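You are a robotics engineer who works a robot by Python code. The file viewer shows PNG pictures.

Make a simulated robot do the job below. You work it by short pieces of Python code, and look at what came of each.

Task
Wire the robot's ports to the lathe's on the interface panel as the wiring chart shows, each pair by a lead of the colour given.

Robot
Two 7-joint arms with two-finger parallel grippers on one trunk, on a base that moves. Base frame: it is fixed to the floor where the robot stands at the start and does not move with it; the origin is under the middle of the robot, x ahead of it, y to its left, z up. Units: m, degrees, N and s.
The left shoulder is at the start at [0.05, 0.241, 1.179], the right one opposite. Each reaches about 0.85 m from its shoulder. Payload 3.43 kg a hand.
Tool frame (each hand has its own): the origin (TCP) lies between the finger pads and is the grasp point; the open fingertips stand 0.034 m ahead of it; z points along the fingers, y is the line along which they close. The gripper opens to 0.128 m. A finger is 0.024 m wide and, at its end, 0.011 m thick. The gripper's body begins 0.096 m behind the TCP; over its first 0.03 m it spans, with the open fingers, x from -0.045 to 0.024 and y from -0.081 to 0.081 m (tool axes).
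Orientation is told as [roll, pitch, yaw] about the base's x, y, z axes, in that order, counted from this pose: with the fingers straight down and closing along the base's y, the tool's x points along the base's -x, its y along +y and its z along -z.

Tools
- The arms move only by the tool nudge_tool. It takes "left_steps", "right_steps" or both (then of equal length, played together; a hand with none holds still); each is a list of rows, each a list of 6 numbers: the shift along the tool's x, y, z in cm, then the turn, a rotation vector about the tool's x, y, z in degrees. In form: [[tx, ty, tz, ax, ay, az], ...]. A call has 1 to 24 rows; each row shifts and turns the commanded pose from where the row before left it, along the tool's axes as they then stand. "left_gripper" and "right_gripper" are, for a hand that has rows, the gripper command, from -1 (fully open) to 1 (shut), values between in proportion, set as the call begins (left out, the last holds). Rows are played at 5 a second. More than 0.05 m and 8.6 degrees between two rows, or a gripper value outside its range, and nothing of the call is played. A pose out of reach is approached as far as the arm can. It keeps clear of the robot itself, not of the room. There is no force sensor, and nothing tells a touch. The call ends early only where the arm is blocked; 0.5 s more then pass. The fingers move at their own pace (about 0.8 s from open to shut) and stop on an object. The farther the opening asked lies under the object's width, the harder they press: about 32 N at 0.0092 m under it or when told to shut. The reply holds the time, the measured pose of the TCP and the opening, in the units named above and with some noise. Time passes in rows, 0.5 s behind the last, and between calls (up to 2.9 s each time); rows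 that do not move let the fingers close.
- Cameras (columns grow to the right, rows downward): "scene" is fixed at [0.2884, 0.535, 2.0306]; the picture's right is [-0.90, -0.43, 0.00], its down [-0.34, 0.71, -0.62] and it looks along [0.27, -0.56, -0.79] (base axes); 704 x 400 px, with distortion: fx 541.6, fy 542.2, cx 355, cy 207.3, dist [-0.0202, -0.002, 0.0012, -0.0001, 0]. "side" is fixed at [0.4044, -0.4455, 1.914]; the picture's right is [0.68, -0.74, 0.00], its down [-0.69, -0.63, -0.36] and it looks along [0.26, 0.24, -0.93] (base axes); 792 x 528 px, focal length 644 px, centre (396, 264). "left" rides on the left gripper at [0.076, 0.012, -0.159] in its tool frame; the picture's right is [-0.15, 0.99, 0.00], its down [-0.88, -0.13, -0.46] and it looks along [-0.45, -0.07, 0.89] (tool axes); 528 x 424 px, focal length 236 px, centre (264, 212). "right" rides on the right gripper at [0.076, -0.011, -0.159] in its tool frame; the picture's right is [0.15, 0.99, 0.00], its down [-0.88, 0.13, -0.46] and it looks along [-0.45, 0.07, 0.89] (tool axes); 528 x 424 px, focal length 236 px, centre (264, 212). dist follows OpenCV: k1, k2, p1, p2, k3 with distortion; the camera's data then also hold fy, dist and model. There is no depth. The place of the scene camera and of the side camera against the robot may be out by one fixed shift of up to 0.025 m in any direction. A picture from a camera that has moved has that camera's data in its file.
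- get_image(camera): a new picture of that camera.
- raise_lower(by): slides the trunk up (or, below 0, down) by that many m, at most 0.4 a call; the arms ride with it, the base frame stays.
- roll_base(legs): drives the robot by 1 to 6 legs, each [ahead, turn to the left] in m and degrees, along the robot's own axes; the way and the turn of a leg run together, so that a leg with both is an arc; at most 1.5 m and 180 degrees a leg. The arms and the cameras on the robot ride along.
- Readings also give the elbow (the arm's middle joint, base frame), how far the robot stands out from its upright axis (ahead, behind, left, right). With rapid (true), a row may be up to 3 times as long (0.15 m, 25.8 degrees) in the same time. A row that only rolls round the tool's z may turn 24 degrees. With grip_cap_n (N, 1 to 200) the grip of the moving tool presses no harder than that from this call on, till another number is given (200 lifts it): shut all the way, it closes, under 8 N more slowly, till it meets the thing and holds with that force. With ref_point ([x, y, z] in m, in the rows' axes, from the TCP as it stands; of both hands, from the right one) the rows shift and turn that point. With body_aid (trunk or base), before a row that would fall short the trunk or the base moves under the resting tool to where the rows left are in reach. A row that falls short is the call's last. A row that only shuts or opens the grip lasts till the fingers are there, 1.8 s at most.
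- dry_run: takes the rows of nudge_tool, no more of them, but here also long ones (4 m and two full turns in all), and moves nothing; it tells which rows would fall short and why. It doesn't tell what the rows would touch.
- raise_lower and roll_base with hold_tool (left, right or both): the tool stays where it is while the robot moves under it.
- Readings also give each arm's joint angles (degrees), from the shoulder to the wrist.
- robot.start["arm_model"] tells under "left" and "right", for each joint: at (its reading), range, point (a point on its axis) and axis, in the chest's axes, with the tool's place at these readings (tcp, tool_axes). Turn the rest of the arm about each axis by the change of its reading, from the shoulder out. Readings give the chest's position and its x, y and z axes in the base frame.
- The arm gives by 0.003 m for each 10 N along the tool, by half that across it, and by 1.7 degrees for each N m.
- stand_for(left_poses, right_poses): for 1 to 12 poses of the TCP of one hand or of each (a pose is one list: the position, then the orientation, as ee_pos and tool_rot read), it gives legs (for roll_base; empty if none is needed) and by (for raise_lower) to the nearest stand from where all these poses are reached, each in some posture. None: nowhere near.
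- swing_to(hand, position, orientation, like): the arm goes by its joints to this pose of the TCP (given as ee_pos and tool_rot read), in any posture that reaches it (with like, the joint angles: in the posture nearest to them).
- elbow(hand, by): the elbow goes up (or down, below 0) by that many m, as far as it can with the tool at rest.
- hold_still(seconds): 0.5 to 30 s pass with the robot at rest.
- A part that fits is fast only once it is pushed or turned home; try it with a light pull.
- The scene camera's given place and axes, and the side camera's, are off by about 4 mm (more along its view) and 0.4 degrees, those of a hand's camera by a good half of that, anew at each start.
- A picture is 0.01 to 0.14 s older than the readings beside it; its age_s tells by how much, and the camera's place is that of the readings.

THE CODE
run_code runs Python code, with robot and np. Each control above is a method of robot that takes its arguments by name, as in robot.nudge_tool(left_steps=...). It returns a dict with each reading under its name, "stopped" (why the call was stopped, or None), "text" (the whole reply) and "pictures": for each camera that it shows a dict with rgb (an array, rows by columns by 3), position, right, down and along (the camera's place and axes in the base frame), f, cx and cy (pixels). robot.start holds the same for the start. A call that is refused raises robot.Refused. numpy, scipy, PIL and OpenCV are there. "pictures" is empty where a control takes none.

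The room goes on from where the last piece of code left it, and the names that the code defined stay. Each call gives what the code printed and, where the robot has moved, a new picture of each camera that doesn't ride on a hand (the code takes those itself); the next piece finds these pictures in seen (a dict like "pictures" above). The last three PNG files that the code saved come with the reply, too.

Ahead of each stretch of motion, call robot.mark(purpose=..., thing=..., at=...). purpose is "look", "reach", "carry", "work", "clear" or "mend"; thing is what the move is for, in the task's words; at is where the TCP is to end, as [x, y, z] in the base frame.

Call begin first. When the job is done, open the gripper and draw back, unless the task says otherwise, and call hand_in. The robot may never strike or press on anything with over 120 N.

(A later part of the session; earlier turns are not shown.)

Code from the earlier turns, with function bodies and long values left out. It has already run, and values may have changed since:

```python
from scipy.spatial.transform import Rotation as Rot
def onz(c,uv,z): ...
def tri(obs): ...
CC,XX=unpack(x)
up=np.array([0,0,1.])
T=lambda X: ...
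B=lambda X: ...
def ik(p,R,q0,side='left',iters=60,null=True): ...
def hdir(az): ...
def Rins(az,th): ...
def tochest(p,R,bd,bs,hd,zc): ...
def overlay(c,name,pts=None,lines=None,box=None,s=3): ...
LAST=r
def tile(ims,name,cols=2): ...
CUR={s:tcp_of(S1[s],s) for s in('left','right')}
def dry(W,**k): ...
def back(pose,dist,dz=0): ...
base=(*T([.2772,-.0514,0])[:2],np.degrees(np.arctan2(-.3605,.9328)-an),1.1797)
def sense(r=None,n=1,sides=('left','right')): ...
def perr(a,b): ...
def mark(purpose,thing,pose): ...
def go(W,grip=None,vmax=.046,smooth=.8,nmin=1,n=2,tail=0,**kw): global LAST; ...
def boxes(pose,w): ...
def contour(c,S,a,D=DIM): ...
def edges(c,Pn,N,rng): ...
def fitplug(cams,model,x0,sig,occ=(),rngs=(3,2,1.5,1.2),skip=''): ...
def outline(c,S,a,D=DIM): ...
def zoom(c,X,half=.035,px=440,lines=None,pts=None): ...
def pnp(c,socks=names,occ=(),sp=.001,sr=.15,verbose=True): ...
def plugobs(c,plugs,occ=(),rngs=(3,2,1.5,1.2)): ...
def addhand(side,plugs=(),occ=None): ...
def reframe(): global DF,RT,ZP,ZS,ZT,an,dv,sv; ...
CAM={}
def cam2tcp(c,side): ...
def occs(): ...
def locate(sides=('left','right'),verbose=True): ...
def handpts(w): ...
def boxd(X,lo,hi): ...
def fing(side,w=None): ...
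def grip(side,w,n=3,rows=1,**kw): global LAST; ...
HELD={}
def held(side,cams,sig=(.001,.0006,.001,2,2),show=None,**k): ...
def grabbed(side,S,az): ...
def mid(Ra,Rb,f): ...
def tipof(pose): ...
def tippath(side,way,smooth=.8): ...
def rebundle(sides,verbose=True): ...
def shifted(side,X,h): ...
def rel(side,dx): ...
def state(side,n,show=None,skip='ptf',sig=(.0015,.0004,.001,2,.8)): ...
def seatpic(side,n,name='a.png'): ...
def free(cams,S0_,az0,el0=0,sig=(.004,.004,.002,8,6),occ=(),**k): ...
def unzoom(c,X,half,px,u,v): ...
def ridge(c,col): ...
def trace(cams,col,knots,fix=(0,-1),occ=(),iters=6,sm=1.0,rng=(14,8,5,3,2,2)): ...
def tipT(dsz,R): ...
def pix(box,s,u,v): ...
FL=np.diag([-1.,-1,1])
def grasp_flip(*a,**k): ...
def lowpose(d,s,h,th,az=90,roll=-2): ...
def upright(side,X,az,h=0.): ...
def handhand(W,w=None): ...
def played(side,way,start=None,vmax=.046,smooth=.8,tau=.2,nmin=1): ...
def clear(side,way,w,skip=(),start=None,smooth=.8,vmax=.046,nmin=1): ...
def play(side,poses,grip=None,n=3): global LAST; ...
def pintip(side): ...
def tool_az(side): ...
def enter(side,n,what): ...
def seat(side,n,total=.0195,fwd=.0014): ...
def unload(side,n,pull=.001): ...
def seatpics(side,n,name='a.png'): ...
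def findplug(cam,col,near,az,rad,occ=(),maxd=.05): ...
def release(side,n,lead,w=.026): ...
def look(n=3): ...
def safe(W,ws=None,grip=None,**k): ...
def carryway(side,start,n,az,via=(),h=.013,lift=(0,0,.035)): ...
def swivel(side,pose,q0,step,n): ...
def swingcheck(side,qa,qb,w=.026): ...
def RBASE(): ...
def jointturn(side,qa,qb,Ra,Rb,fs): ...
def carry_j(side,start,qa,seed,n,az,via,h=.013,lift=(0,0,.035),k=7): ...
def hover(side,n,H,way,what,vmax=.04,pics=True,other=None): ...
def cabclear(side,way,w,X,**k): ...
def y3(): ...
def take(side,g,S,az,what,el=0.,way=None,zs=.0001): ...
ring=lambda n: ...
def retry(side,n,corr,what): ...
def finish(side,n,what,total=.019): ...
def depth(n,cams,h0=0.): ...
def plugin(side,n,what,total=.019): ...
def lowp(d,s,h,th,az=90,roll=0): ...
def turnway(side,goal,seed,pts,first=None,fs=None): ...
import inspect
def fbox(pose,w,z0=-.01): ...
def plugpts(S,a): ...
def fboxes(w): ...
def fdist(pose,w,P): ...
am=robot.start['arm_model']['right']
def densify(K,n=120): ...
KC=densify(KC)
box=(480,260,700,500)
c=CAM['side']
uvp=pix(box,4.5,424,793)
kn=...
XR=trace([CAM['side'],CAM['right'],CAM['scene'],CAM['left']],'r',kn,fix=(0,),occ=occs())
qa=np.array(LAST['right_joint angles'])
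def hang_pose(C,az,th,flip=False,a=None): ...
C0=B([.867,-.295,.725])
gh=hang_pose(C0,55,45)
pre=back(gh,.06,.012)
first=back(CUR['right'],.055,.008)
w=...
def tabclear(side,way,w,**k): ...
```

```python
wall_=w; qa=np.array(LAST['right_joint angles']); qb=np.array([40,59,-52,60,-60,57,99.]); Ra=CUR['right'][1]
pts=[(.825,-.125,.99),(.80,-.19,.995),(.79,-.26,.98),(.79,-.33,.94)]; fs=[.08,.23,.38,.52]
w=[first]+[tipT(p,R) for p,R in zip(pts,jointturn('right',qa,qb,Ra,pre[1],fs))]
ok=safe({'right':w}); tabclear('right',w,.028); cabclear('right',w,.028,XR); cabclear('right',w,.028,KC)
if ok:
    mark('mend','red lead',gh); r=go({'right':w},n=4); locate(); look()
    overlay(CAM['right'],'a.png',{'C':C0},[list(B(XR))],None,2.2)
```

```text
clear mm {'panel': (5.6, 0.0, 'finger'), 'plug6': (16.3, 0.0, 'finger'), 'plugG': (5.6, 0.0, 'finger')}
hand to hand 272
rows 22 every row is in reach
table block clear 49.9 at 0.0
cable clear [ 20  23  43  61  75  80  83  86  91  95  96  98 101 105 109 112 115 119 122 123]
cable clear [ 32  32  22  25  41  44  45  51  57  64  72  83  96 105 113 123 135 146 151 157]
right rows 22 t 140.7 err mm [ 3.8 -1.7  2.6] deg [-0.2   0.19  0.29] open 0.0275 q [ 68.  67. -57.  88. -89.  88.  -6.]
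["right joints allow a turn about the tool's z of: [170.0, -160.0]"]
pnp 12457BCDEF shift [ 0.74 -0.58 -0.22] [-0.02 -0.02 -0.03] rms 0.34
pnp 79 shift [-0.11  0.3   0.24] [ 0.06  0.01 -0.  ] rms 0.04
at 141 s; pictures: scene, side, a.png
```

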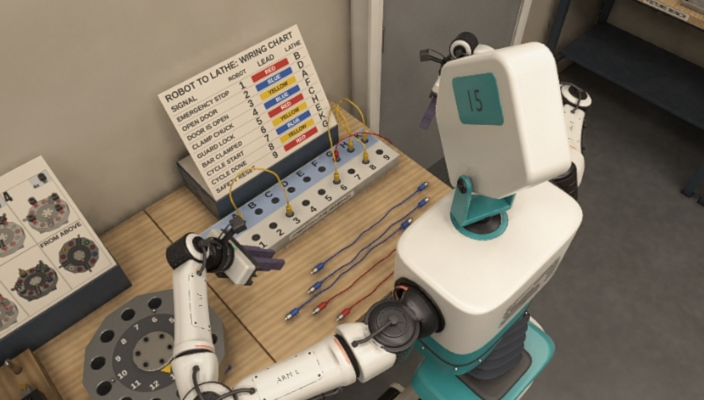

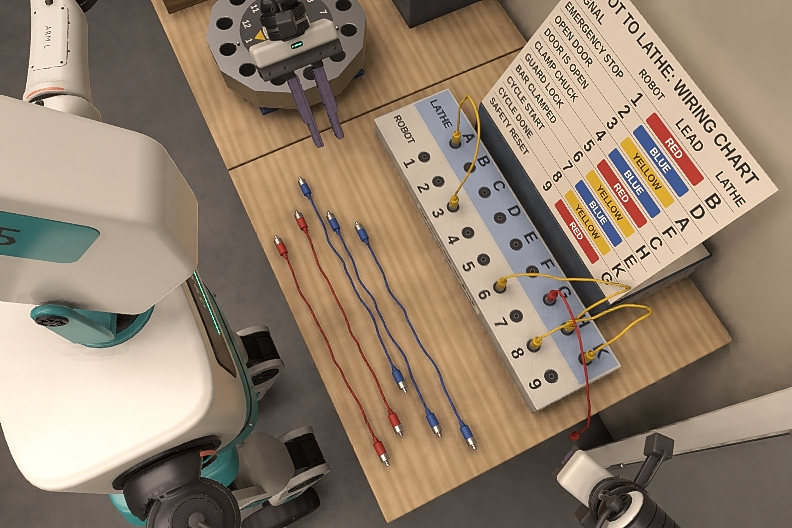

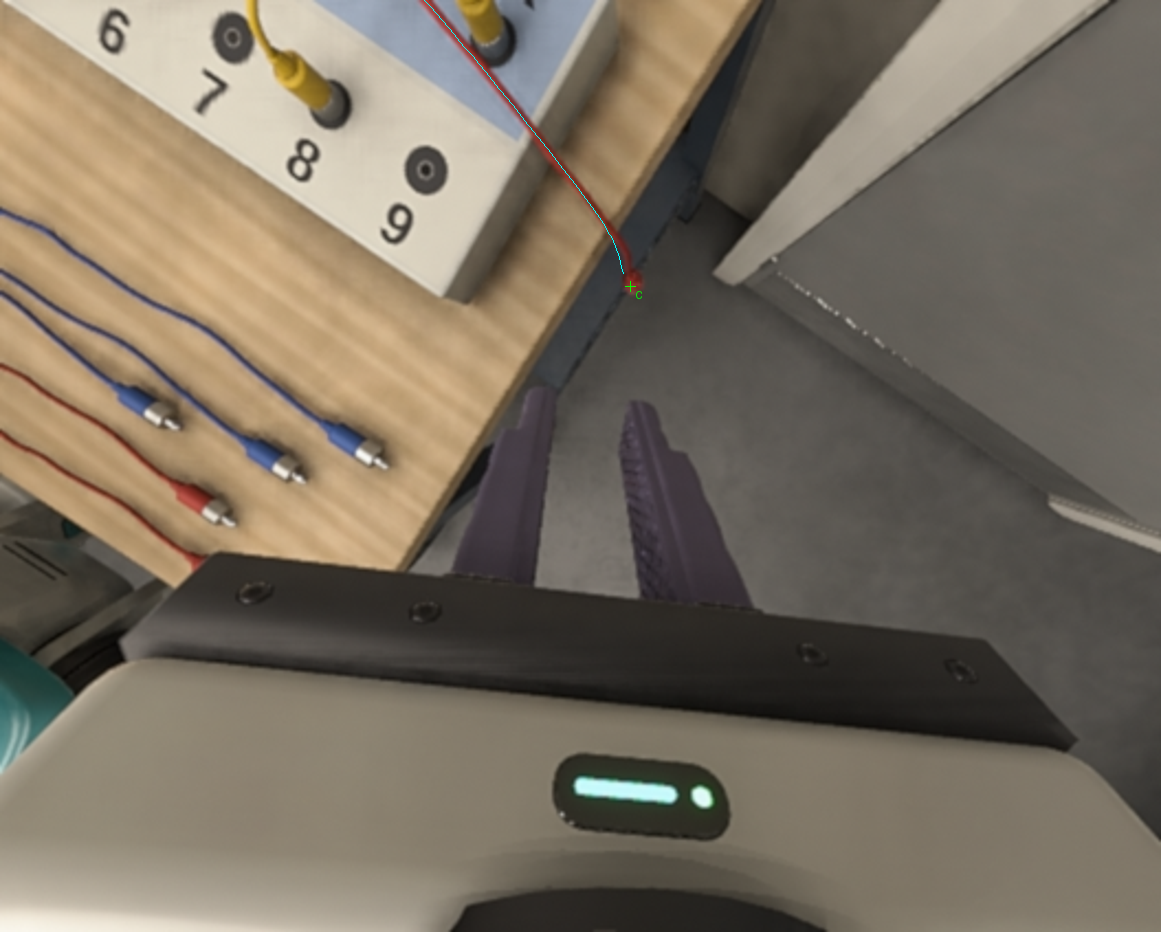

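```python
w=turnway('right',pre,np.array([40,59,-52,60,-60,57,99.]),[(.80,-.36,.89),(.815,-.365,.83)],fs=[.4,.8])
ok=safe({'right':w}); m=tabclear('right',w,.028); cabclear('right',w,.028,XR)
if ok and m>.025:
    r=go({'right':w},n=4); locate(); look()
    overlay(CAM['right'],'a.png',{'C':C0},[list(B(XR))],None,2.2)
```

```text
right target joints [ 40.  59. -52.  60. -60.  57.  99.] 0.0
clear mm {'table': (-76.4, 24.0, 'finger')}
hand to hand 570
rows 20 every row is in reach
table block clear 31.7 at 24.0
cable clear [122 118 114 111 107 104 101  99  96  92  89  84  80  77  75  72  65  57  48  39]
right rows 20 t 145.2 err mm [-0.1 -0.7 -1.1] deg [-0.01 -0.33 -0.1 ] open 0.0275 q [ 43.  61. -58.  60. -55.  54.  97.]
["right joints allow a turn about the tool's z of: [80.0, -270.0]"]
pnp 12457BCDEF shift [ 0.73 -0.62 -0.2 ] [-0.02 -0.02 -0.02] rms 0.29
pnp: no sockets
at 145 s; pictures: scene, side, a.png
```

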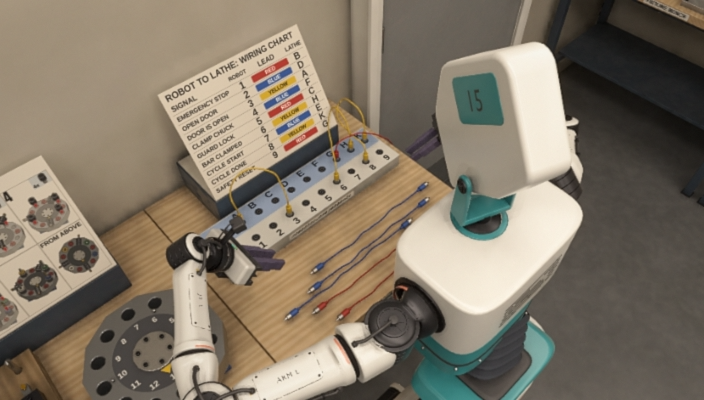

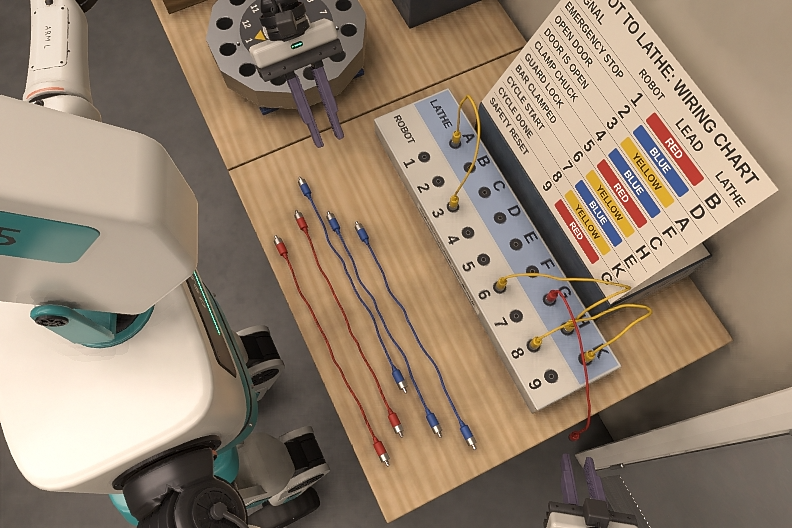

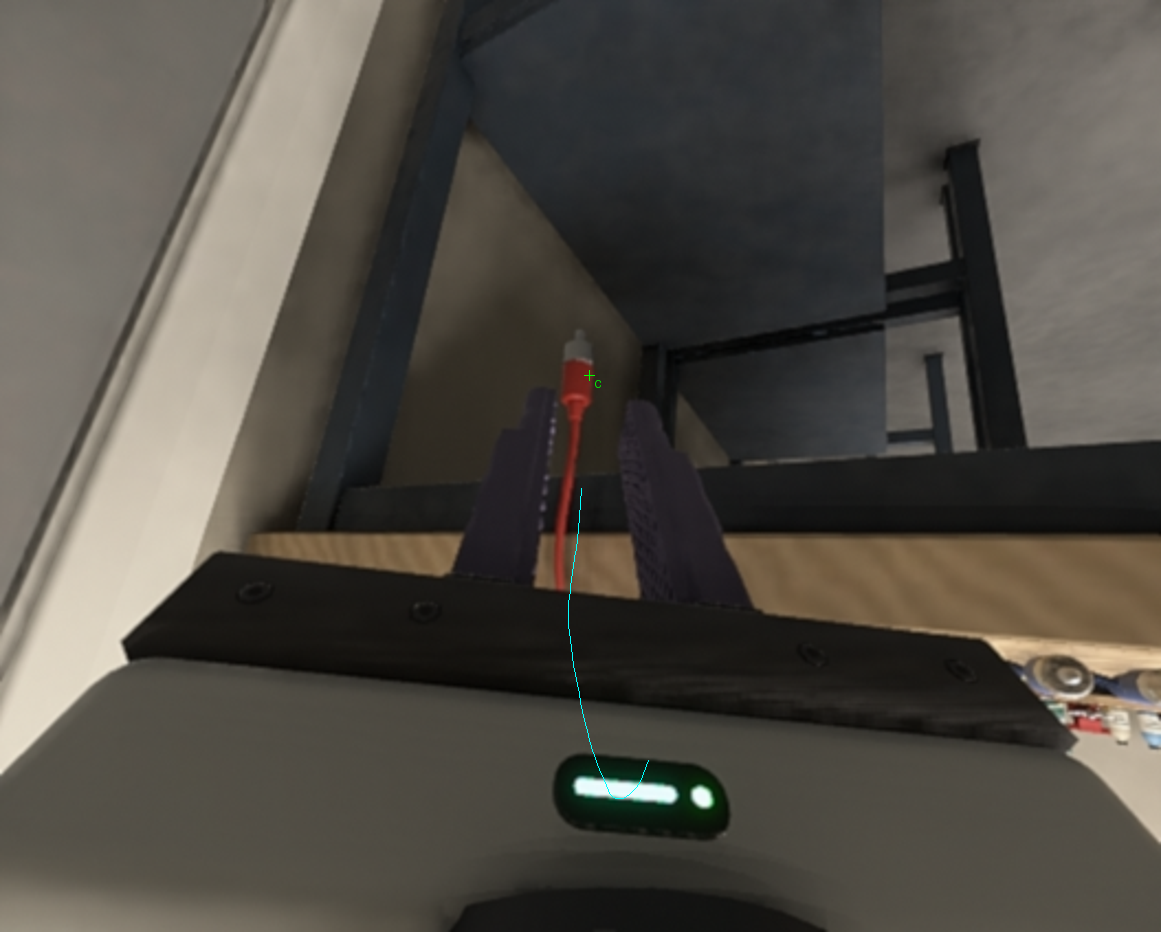

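```python
def hang(cams,S0,sig=(.005,.005,.005,.08,.08),a0=None,**k):
    t=T(S0); b=T(a0) if a0 is not None else np.array([0,0,-1.])
    def md(x): a=B([x[3],x[4],-1]); return B(x[:3]),a/np.linalg.norm(a)
    x,o=fitplug(cams,md,[t[0],t[1],t[2],-b[0]/b[2],-b[1]/b[2]],sig,occs(),**k); print('hang',np.round(x,4),'n',o['n'],o['inl'],'sd',np.round(o['sd'],4)); return md(x)
look(8)
uvr=np.array([577.5/2.2-.5,399/2.2-.5]); Xr=tri([(CAM['right'],uvr),(CAM['side'],uvp)]); print(Xr if not isinstance(Xr,tuple) else Xr)
Xr=Xr[0] if isinstance(Xr,tuple) else Xr; print(T(Xr))
Sh,ah=hang([CAM['right'],CAM['side']],Xr-up*.0205,rngs=(4,3,2,1.5,1.2))
Sh1,ah1=hang([CAM['right']],Sh,a0=ah)
tile([zoom(CAM[k],Sh,.04,660,lines=outline(CAM[k],Sh,ah)+fing('right')) for k in('right','side')],'a.png',2)
tile([zoom(CAM['side'],tipof(CUR['right']),.05,660,lines=fing('right')),zoom(CAM['scene'],tipof(CUR['right']),.07,660,lines=fing('right'))],'b.png',2)
```

```text
(array([ 0.7014, -0.5922,  0.7386]), [np.float64(0.002359824419187756), np.float64(0.002359824419187848)])
[ 0.8688 -0.2964  0.7386]
hang [ 0.8726 -0.2965  0.7199  0.0243 -0.0759] n 78 60 sd [0.0003 0.0003 0.0003 0.0183 0.0205]
hang [ 0.8693 -0.3023  0.7237  0.0416 -0.0884] n 44 35 sd [0.0014 0.0021 0.0015 0.0181 0.0263]
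at 145 s; pictures: a.png, b.png
```

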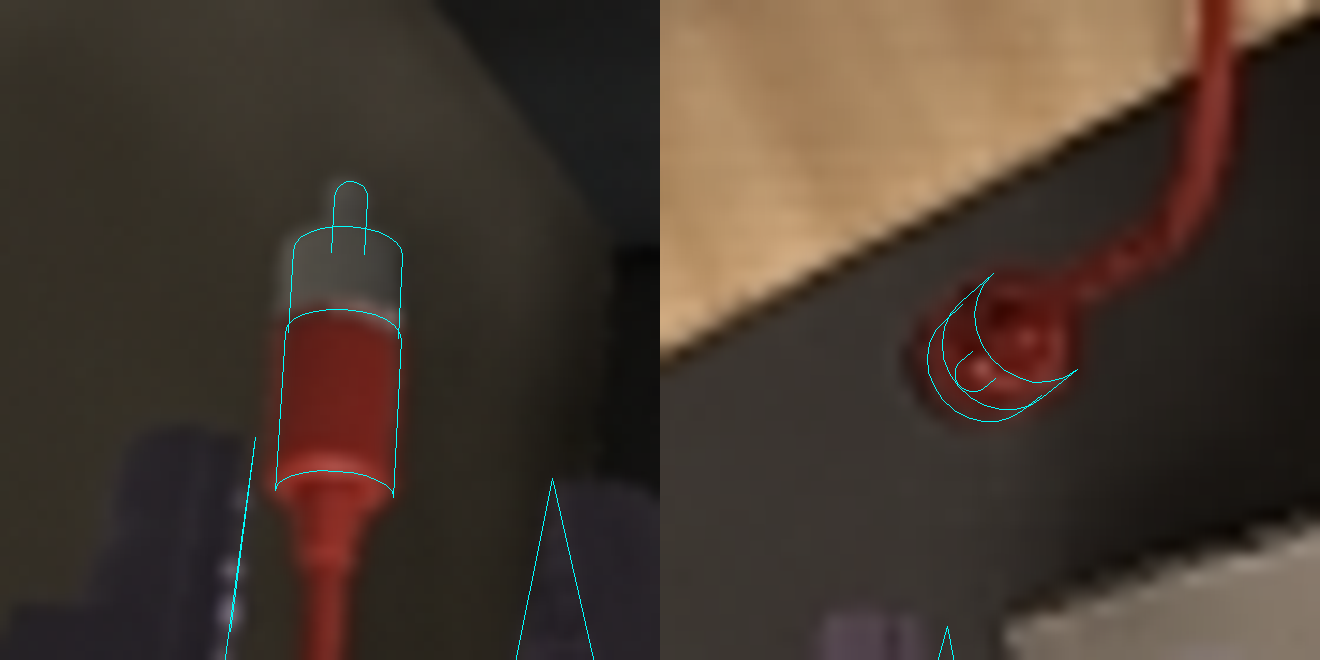

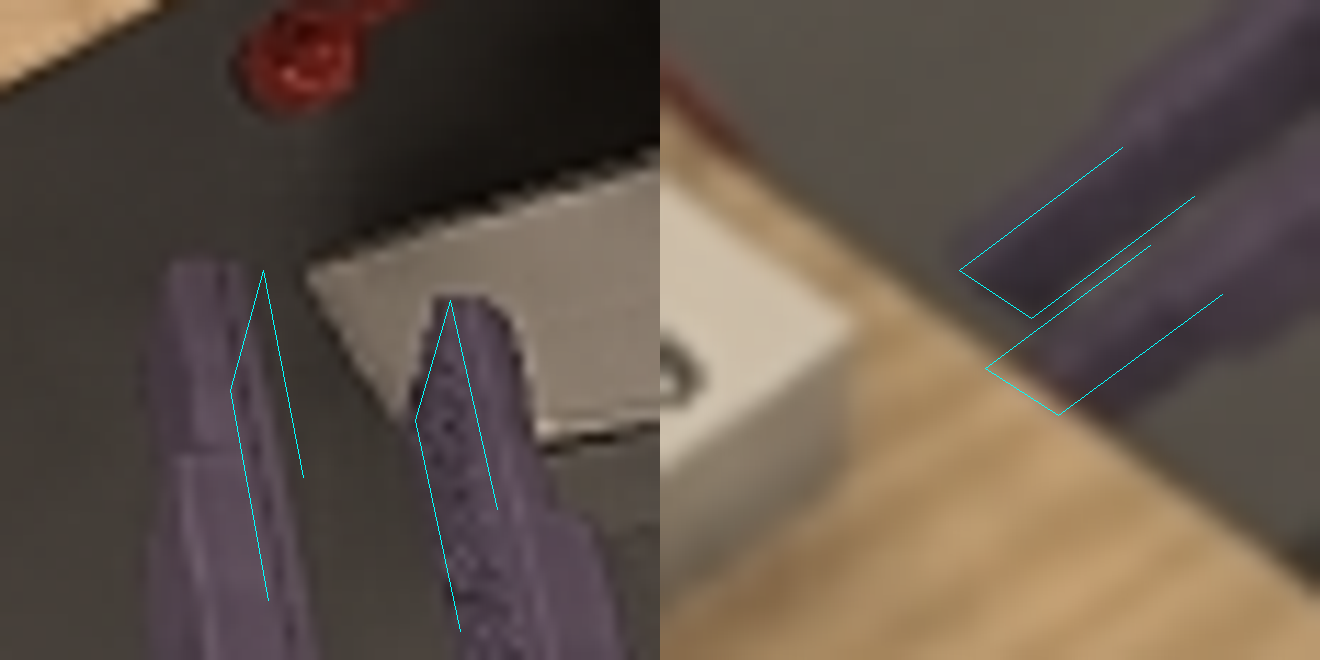

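```python
def shifthand(side,dx):
    CAM[side]['position']=CAM[side]['position']+dx; CUR[side]=(CUR[side][0]+dx,CUR[side][1])
corr=B([-.0024,.0024,0]); shifthand('right',corr)
Sh,ah=hang([CAM['right'],CAM['side']],Sh,rngs=(3,2,1.5,1.2))
Sh1,ah1=hang([CAM['right']],Sh,a0=ah)
tile([zoom(CAM[k],Sh,.04,660,lines=outline(CAM[k],Sh,ah)+fing('right')) for k in('right','side')],'a.png',2)
tile([zoom(CAM['side'],tipof(CUR['right']),.05,660,lines=fing('right')),zoom(CAM['scene'],tipof(CUR['right']),.07,660,lines=fing('right'))],'b.png',2)
```

```text
hang [ 0.8693 -0.2959  0.7212  0.0086 -0.0674] n 79 57 sd [0.0002 0.0002 0.0003 0.0167 0.0188]
hang [ 0.8664 -0.3007  0.7242  0.0422 -0.0874] n 44 35 sd [0.0014 0.0021 0.0014 0.0175 0.0252]
at 145 s; pictures: a.png, b.png
```

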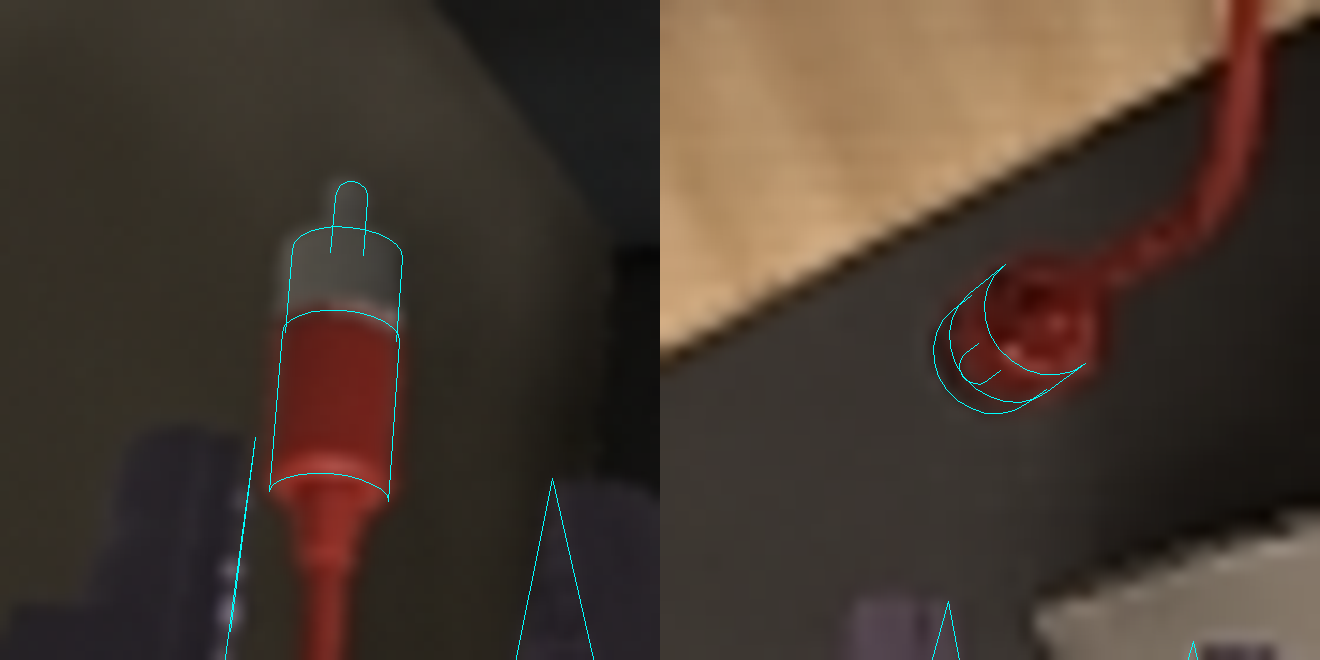

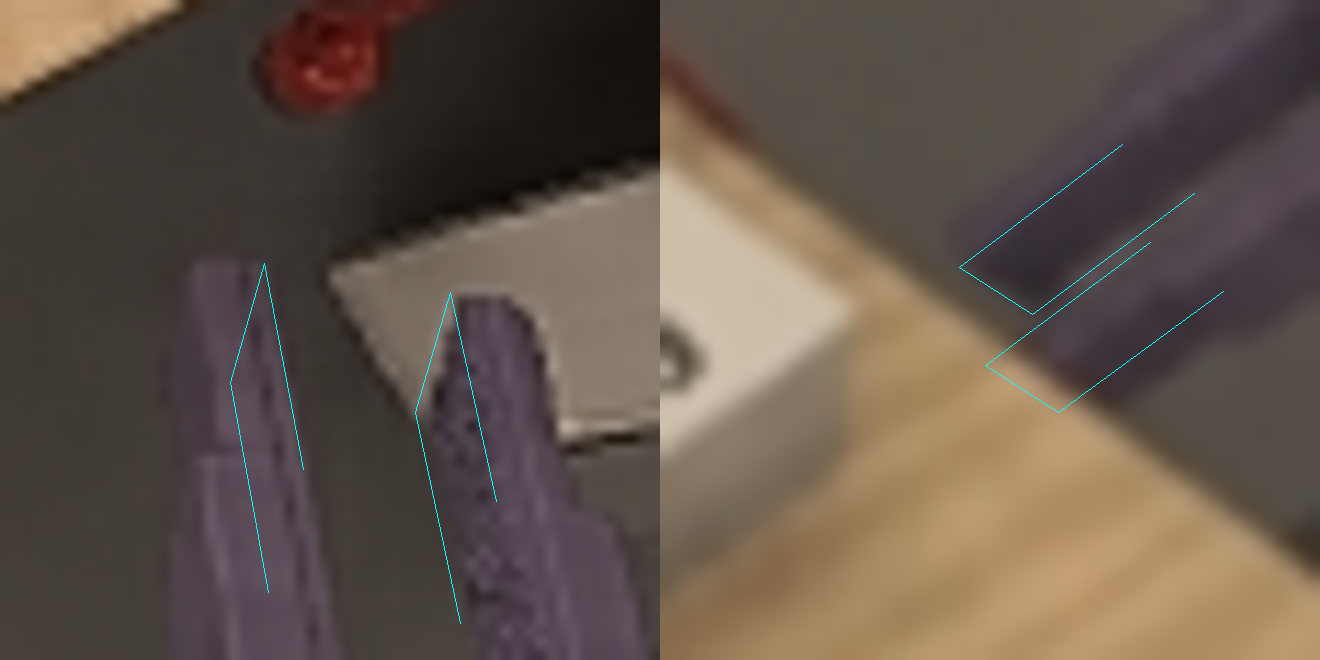

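```python
ah=B([-.01,-.035,-1]); ah/=np.linalg.norm(ah); Sh=B([.8695,-.2962,.7213]); Cb=Sh-ah*.0105
gh=hang_pose(Cb+hdir(55)*.0006,55,44,a=ah)
w=[(gh[0]-hdir(55)*.018+up*.008,gh[1]),gh]
print(dry({'right':w},vmax=.018,smooth=.2)['text'])
H_,nf=handpts(.0275); Q_=T(gh[0]+H_@gh[1].T); print('top clear',boxd(Q_,(.508,-.279,.78),(1.2,.6,ZT)).min())
mark('mend','red lead',gh); keepc=dict(CAM['right']); keepp=CUR['right']
r=go({'right':w},vmax=.018,smooth=.2,n=6); locate(verbose=False); shifthand('right',corr); look(8); print(np.round(perr(CUR['right'],gh)[0],1))
S2,a2=hang([CAM['right'],CAM['side']],Sh,a0=ah,sig=(.002,.002,.002,.04,.04)); print('in tool',CUR['right'][1].T@(S2-CUR['right'][0]),CUR['right'][1].T@a2)
tile([zoom(CAM[k],Sh,.035,660,lines=outline(CAM[k],S2,a2)+fing('right')) for k in('right','side')],'a.png',2)
```

```text
rows 5 every row is in reach
every row is in reach
top clear 0.022281311654703453
right rows 5 t 146.6 err mm [ 2.9 -1.3  0.7] deg [ 0.22  0.08 -0.07] open 0.0275 q [ 45.  50. -60.  49. -58.  52.  95.]
["right joints allow a turn about the tool's z of: [80.0, -270.0]"]
[0.5 1.1 0.7]
hang [ 0.8687 -0.2961  0.7215  0.052  -0.0679] n 71 60 sd [0.0002 0.0002 0.0002 0.0115 0.0142]
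in tool [0.0018 0.0004 0.0363] [ 0.713  -0.0727  0.6974]
at 147 s; pictures: scene, side, a.png
```

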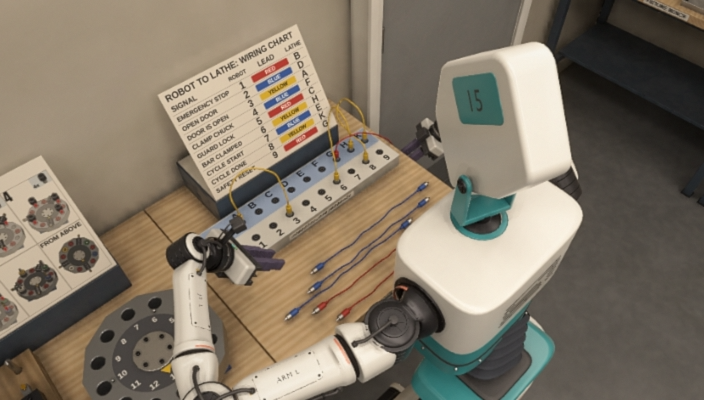

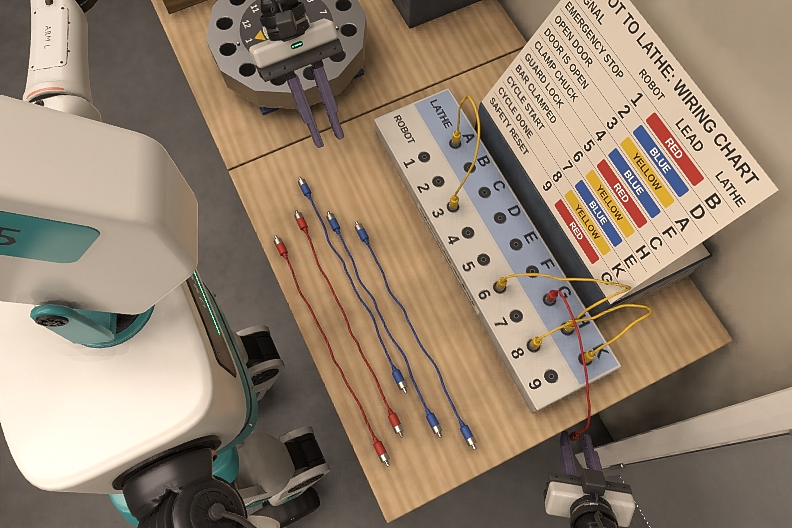

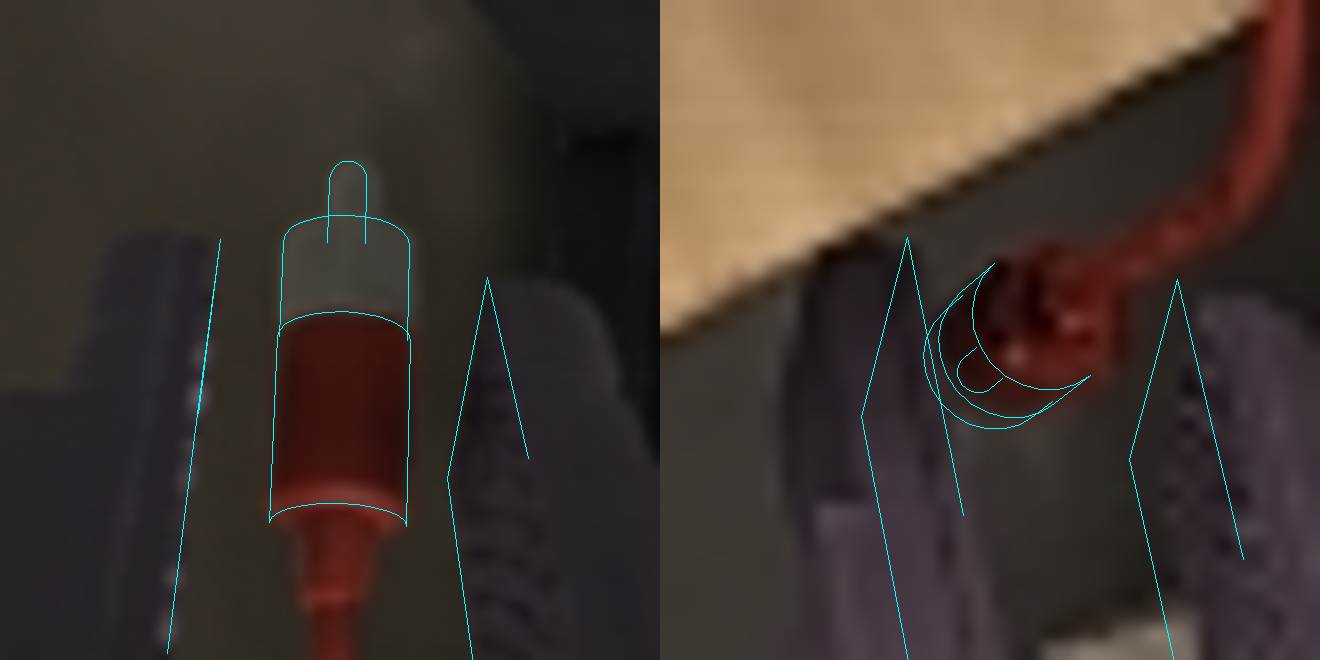

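```python
p,R=CUR['right']; a=R.T@a2; C=R.T@(S2-a2*.0105-p); C[1]=0; a[1]=0; a/=np.linalg.norm(a); C+=np.array([-.7,0,.71])*.0008; HELD['right']=(C+a*.0105,a); keep=CUR['right']
grip('right',0,n=6); locate(verbose=False); shifthand('right',corr); look(6)
held('right',[CAM['right']],sig=(.001,.0004,.001,2,.5),show='a.png'); CUR['right']=keep
qa=np.array(LAST['right_joint angles'])
H=upright('right',XX['9'],55,.014); qb,e,m=ik(*tochest(*H,*base),np.array([60,60,-70,90,-70,55,125.]),'right',null=False); print(np.round(qb),e)
pts=[(.862,-.305,.77),(.853,-.315,.85),(.84,-.30,.925),(.828,-.25,.965),(.832,-.208,.95)]; fs=[.1,.35,.6,.85,.98]
w=[tipT(p,R) for p,R in zip(pts,jointturn('right',qa,qb,CUR['right'][1],H[1],fs))]+[H]
ok=safe({'right':w},vmax=.036)
Pd,RR,tt=played('right',w,vmax=.036); H_,nf=handpts(.0135); H_=np.r_[H_,[HELD['right'][0]+HELD['right'][1]*t for t in(-.02,0,.02)]]
print([round(boxd(T(Pd[i]+RR[i].apply(H_)),(.508,-.279,.78),(1.2,.6,ZT)).min()*1e3) for i in range(0,len(Pd),6)])
```

```text
t 147.4 open 0.0137 None
held: change [ 0.7  -0.28 -0.54  1.09 -0.06] sd [0.41 0.17 0.87 1.06 0.42] n 30 27 S [ 0.0023 -0.0003  0.0369] pitch 43.3 ay -0.001
[ 62.  68. -68.  95. -72.  48. 139.] 5.384563860437547e-16
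clear mm {'table': (-138.9, 0.0, 'pin'), 'panel': (14.0, 15.0, 'pin')}
hand to hand 482
rows 11 every row is in reach
[22, 24, 25, 20, 13, 9, 11, 12, 13, 26, 29, 36, 49, 62, 73, 78, 77, 73, 68, 64, 62, 61, 60, 59, 59, 59]
at 147 s; pictures: scene, side, a.png
```

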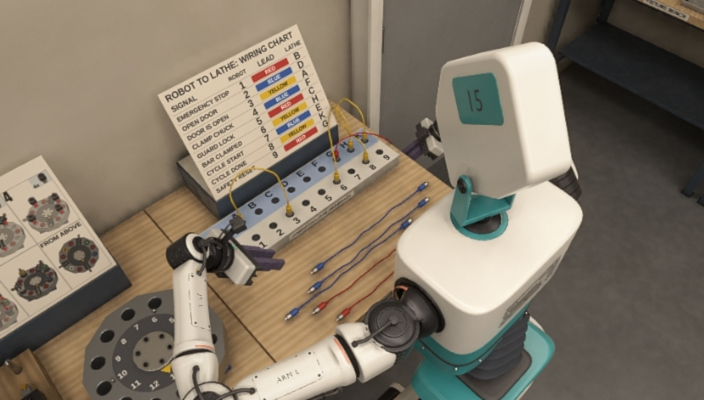

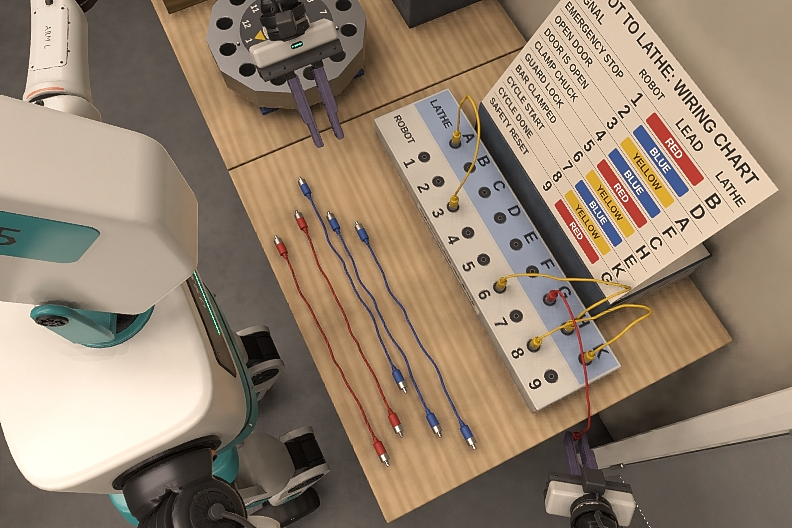

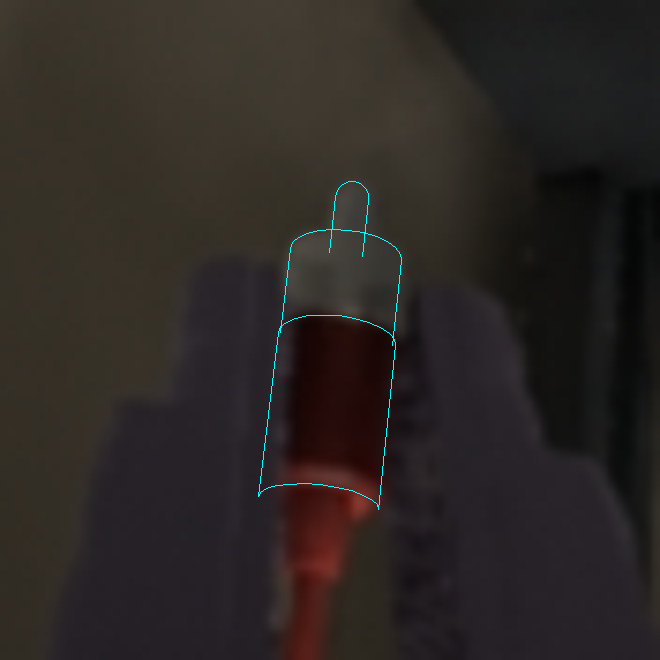

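```python
pts=[(.857,-.318,.76),(.848,-.33,.85),(.838,-.31,.93),(.828,-.255,.968),(.833,-.208,.953)]
w=[tipT(p,R) for p,R in zip(pts,jointturn('right',qa,qb,CUR['right'][1],H[1],fs))]+[H]
Pd,RR,tt=played('right',w,vmax=.034); cl=[round(boxd(T(Pd[i]+RR[i].apply(H_)),(.508,-.279,.78),(1.2,.6,ZT)).min()*1e3) for i in range(0,len(Pd),6)]; print(cl)
if min(cl)>=18: print(hover('right','9',H,w,'red lead',vmax=.034))
```

```text
[22, 24, 27, 25, 21, 18, 22, 25, 27, 30, 41, 43, 49, 58, 68, 78, 83, 83, 79, 73, 68, 64, 62, 60, 60, 59, 59]
clear mm {'table': (-138.9, 0.0, 'pin'), 'panel': (14.0, 16.0, 'pin')}
hand to hand 482
rows 12 every row is in reach
right rows 12 t 150.2 err mm [ 1.7 -3.3 -0.6] deg [-0.42  0.26  0.03] open 0.0136 q [ 58.  67. -62.  95. -74.  51. 140.]
["right joints allow a turn about the tool's z of: [30.0, -310.0]"]
pnp 12457BCDEF shift [ 0.73 -0.57 -0.24] [-0.02 -0.02 -0.02] rms 0.29
pnp 79 shift [-0.6  -0.1   0.24] [0.08 0.02 0.08] rms 0.24
vis err [ 0.8 -3.2 -0.2]
held: change [ 0.03 -0.02  0.42 -1.09  0.82] sd [0.24 0.16 0.5  1.05 0.44] n 58 42 S [ 0.0019 -0.0002  0.0373] pitch 44.4 ay 0.013
tip [ 0.81 -2.42 13.61] axis [-0.006  0.018 -1.   ]
True
at 150 s; pictures: scene, side, a.png, b.png
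```

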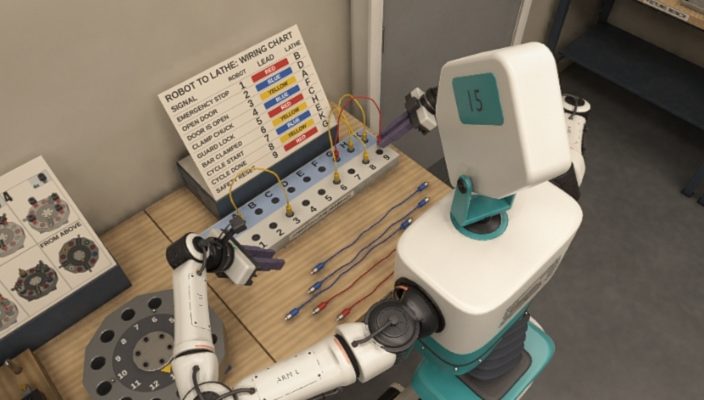

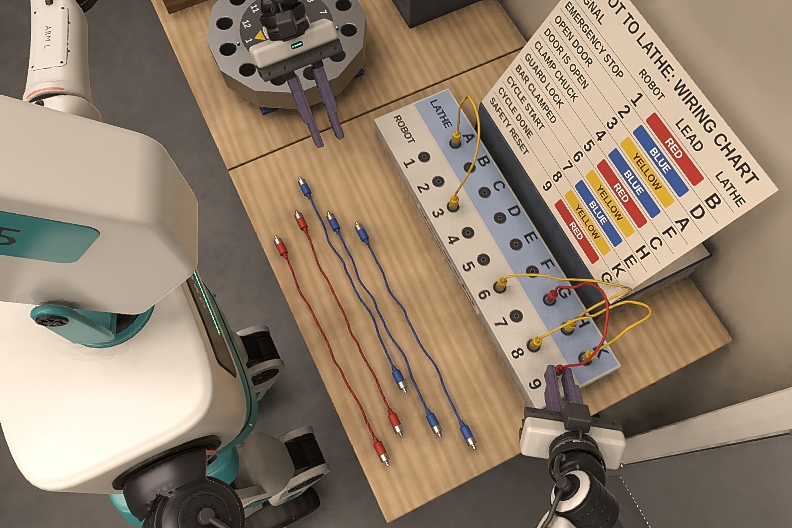

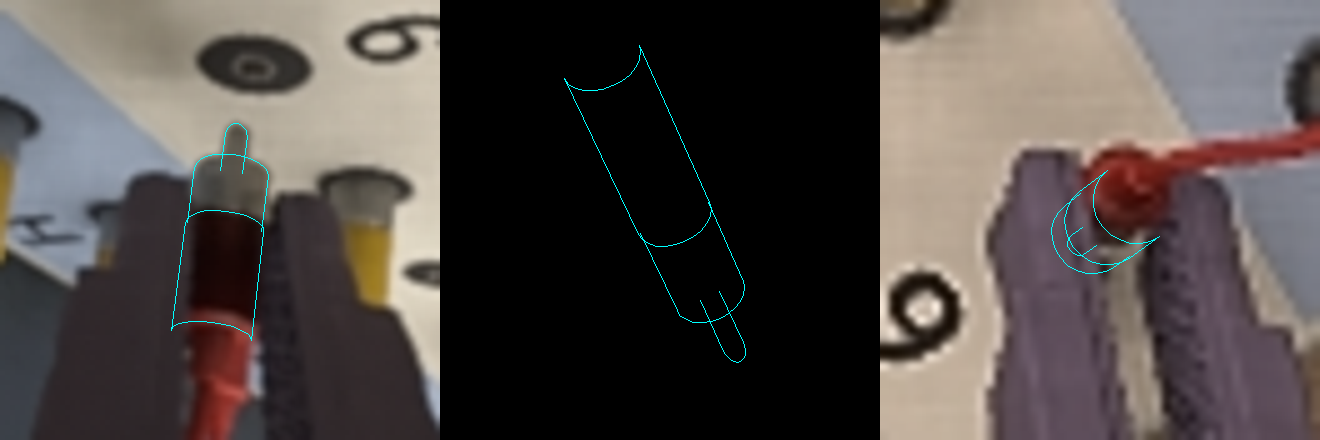

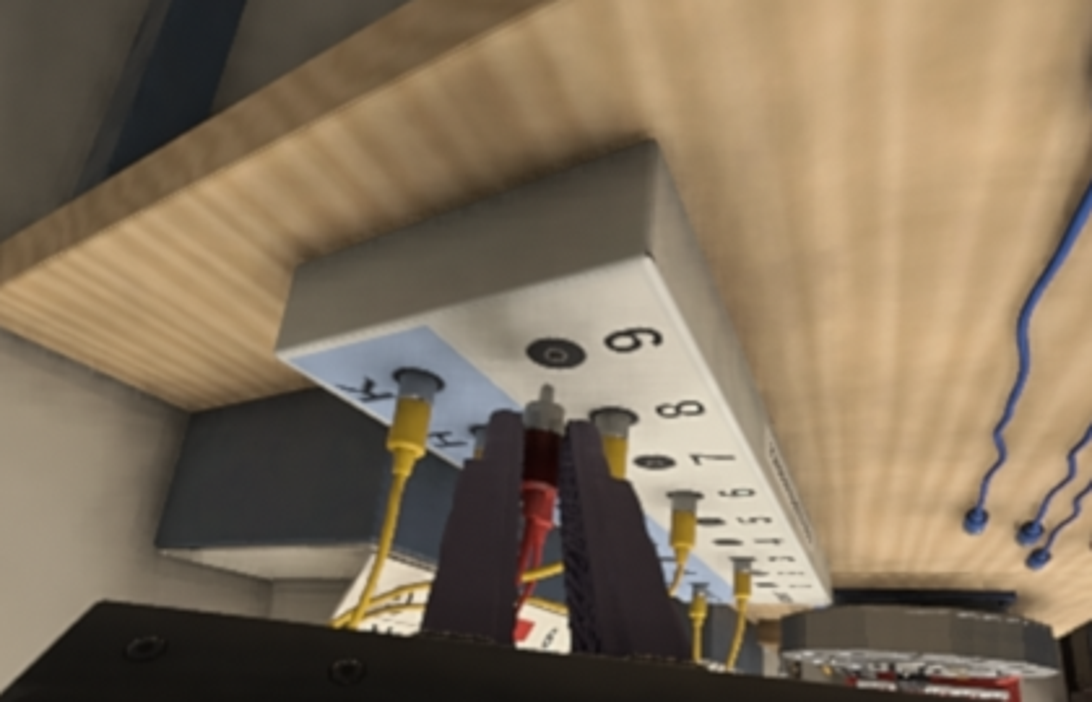

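```python
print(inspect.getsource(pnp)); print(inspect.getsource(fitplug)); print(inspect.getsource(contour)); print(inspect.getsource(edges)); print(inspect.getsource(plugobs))
look(10); sense(None,6); locate()
p,R=CUR['right']; S3=p+R@HELD['right'][0]; a3=R@HELD['right'][1]
tile([zoom(CAM[k],S3,.035,660,lines=outline(CAM[k],S3,a3)+fbox(CUR['right'],.0136)) for k in('side','scene')],'a.png',2)
```

```text
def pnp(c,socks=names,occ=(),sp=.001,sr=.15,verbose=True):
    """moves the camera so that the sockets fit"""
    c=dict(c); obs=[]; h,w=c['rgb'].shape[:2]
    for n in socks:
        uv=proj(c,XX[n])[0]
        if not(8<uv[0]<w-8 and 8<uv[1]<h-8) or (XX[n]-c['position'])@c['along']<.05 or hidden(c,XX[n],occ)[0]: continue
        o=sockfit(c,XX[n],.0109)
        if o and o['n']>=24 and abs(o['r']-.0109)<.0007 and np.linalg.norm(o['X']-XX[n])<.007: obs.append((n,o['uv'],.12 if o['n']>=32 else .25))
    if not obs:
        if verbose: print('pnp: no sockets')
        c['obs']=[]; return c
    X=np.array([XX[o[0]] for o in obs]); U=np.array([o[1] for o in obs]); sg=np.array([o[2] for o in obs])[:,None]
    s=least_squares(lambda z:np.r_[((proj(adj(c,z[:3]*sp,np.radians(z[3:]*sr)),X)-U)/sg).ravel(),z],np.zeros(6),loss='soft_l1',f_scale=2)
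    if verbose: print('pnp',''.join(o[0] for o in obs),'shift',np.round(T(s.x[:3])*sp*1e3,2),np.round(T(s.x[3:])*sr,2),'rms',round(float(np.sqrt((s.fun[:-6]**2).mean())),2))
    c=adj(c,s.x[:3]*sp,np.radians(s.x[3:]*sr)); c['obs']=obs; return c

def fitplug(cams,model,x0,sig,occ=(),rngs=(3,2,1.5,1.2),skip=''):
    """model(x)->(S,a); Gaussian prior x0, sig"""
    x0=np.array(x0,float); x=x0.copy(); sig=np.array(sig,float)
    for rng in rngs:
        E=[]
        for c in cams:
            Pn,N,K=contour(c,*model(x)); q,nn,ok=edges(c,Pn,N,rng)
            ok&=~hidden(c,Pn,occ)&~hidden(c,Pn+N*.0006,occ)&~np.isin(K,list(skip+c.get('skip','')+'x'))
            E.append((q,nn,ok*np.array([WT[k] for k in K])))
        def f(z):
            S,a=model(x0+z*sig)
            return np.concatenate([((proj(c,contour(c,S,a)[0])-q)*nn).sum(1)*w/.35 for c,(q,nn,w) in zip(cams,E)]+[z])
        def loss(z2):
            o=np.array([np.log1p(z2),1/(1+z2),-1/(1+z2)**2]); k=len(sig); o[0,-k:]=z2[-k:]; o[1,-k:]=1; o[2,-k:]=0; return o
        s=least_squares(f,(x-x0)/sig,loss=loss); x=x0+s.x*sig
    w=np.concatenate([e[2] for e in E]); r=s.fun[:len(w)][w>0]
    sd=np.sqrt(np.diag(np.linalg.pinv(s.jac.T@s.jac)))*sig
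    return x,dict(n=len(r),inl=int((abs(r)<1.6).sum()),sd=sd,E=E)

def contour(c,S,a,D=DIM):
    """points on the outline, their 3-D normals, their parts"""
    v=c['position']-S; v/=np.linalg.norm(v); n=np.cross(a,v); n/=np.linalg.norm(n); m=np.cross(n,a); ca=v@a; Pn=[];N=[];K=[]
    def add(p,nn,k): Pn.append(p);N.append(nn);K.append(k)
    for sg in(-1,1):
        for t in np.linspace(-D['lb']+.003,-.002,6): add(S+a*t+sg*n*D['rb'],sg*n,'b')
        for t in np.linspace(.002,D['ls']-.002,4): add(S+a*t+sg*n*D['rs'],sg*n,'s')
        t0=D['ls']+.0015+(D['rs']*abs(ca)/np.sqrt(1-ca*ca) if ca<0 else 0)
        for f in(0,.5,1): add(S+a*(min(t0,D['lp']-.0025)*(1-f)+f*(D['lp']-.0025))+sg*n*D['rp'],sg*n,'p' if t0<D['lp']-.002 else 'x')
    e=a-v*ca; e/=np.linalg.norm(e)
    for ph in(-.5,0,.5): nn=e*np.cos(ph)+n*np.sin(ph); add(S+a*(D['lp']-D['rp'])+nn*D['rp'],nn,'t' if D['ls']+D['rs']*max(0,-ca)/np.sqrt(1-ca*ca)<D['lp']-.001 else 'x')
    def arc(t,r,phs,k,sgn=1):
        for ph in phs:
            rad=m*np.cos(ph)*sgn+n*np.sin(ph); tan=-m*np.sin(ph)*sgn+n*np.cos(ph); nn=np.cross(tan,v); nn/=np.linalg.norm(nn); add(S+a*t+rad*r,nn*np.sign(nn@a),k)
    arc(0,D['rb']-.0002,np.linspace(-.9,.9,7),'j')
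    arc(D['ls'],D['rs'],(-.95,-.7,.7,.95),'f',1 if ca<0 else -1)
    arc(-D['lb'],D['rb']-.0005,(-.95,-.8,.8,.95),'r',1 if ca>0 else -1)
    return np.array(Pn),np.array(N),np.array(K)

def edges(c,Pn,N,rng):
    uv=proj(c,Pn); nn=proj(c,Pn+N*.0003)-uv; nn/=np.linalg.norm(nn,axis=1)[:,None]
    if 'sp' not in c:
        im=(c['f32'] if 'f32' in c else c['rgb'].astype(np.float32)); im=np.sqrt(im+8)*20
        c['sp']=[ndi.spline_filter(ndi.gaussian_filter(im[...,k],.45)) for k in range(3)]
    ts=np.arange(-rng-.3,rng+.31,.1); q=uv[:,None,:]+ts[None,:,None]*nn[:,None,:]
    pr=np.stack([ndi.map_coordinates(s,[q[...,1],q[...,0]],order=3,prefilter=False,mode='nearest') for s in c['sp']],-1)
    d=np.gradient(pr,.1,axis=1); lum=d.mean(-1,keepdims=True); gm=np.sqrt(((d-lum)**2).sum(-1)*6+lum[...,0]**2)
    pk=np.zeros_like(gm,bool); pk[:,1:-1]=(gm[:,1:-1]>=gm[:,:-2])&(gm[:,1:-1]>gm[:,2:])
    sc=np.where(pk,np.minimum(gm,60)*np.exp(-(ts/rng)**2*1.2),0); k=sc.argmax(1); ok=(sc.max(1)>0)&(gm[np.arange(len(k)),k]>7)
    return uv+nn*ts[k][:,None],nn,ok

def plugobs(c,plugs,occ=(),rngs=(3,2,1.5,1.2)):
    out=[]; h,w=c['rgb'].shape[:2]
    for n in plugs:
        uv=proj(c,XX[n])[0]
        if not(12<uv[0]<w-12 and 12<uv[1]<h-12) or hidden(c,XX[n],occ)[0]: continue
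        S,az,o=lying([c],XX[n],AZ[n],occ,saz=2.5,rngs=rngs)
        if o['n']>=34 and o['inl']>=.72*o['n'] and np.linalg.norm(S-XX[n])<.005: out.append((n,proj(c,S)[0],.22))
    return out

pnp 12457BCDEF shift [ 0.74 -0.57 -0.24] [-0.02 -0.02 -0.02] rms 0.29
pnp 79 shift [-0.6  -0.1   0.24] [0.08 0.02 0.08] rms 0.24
at 150 s; pictures: a.png
```

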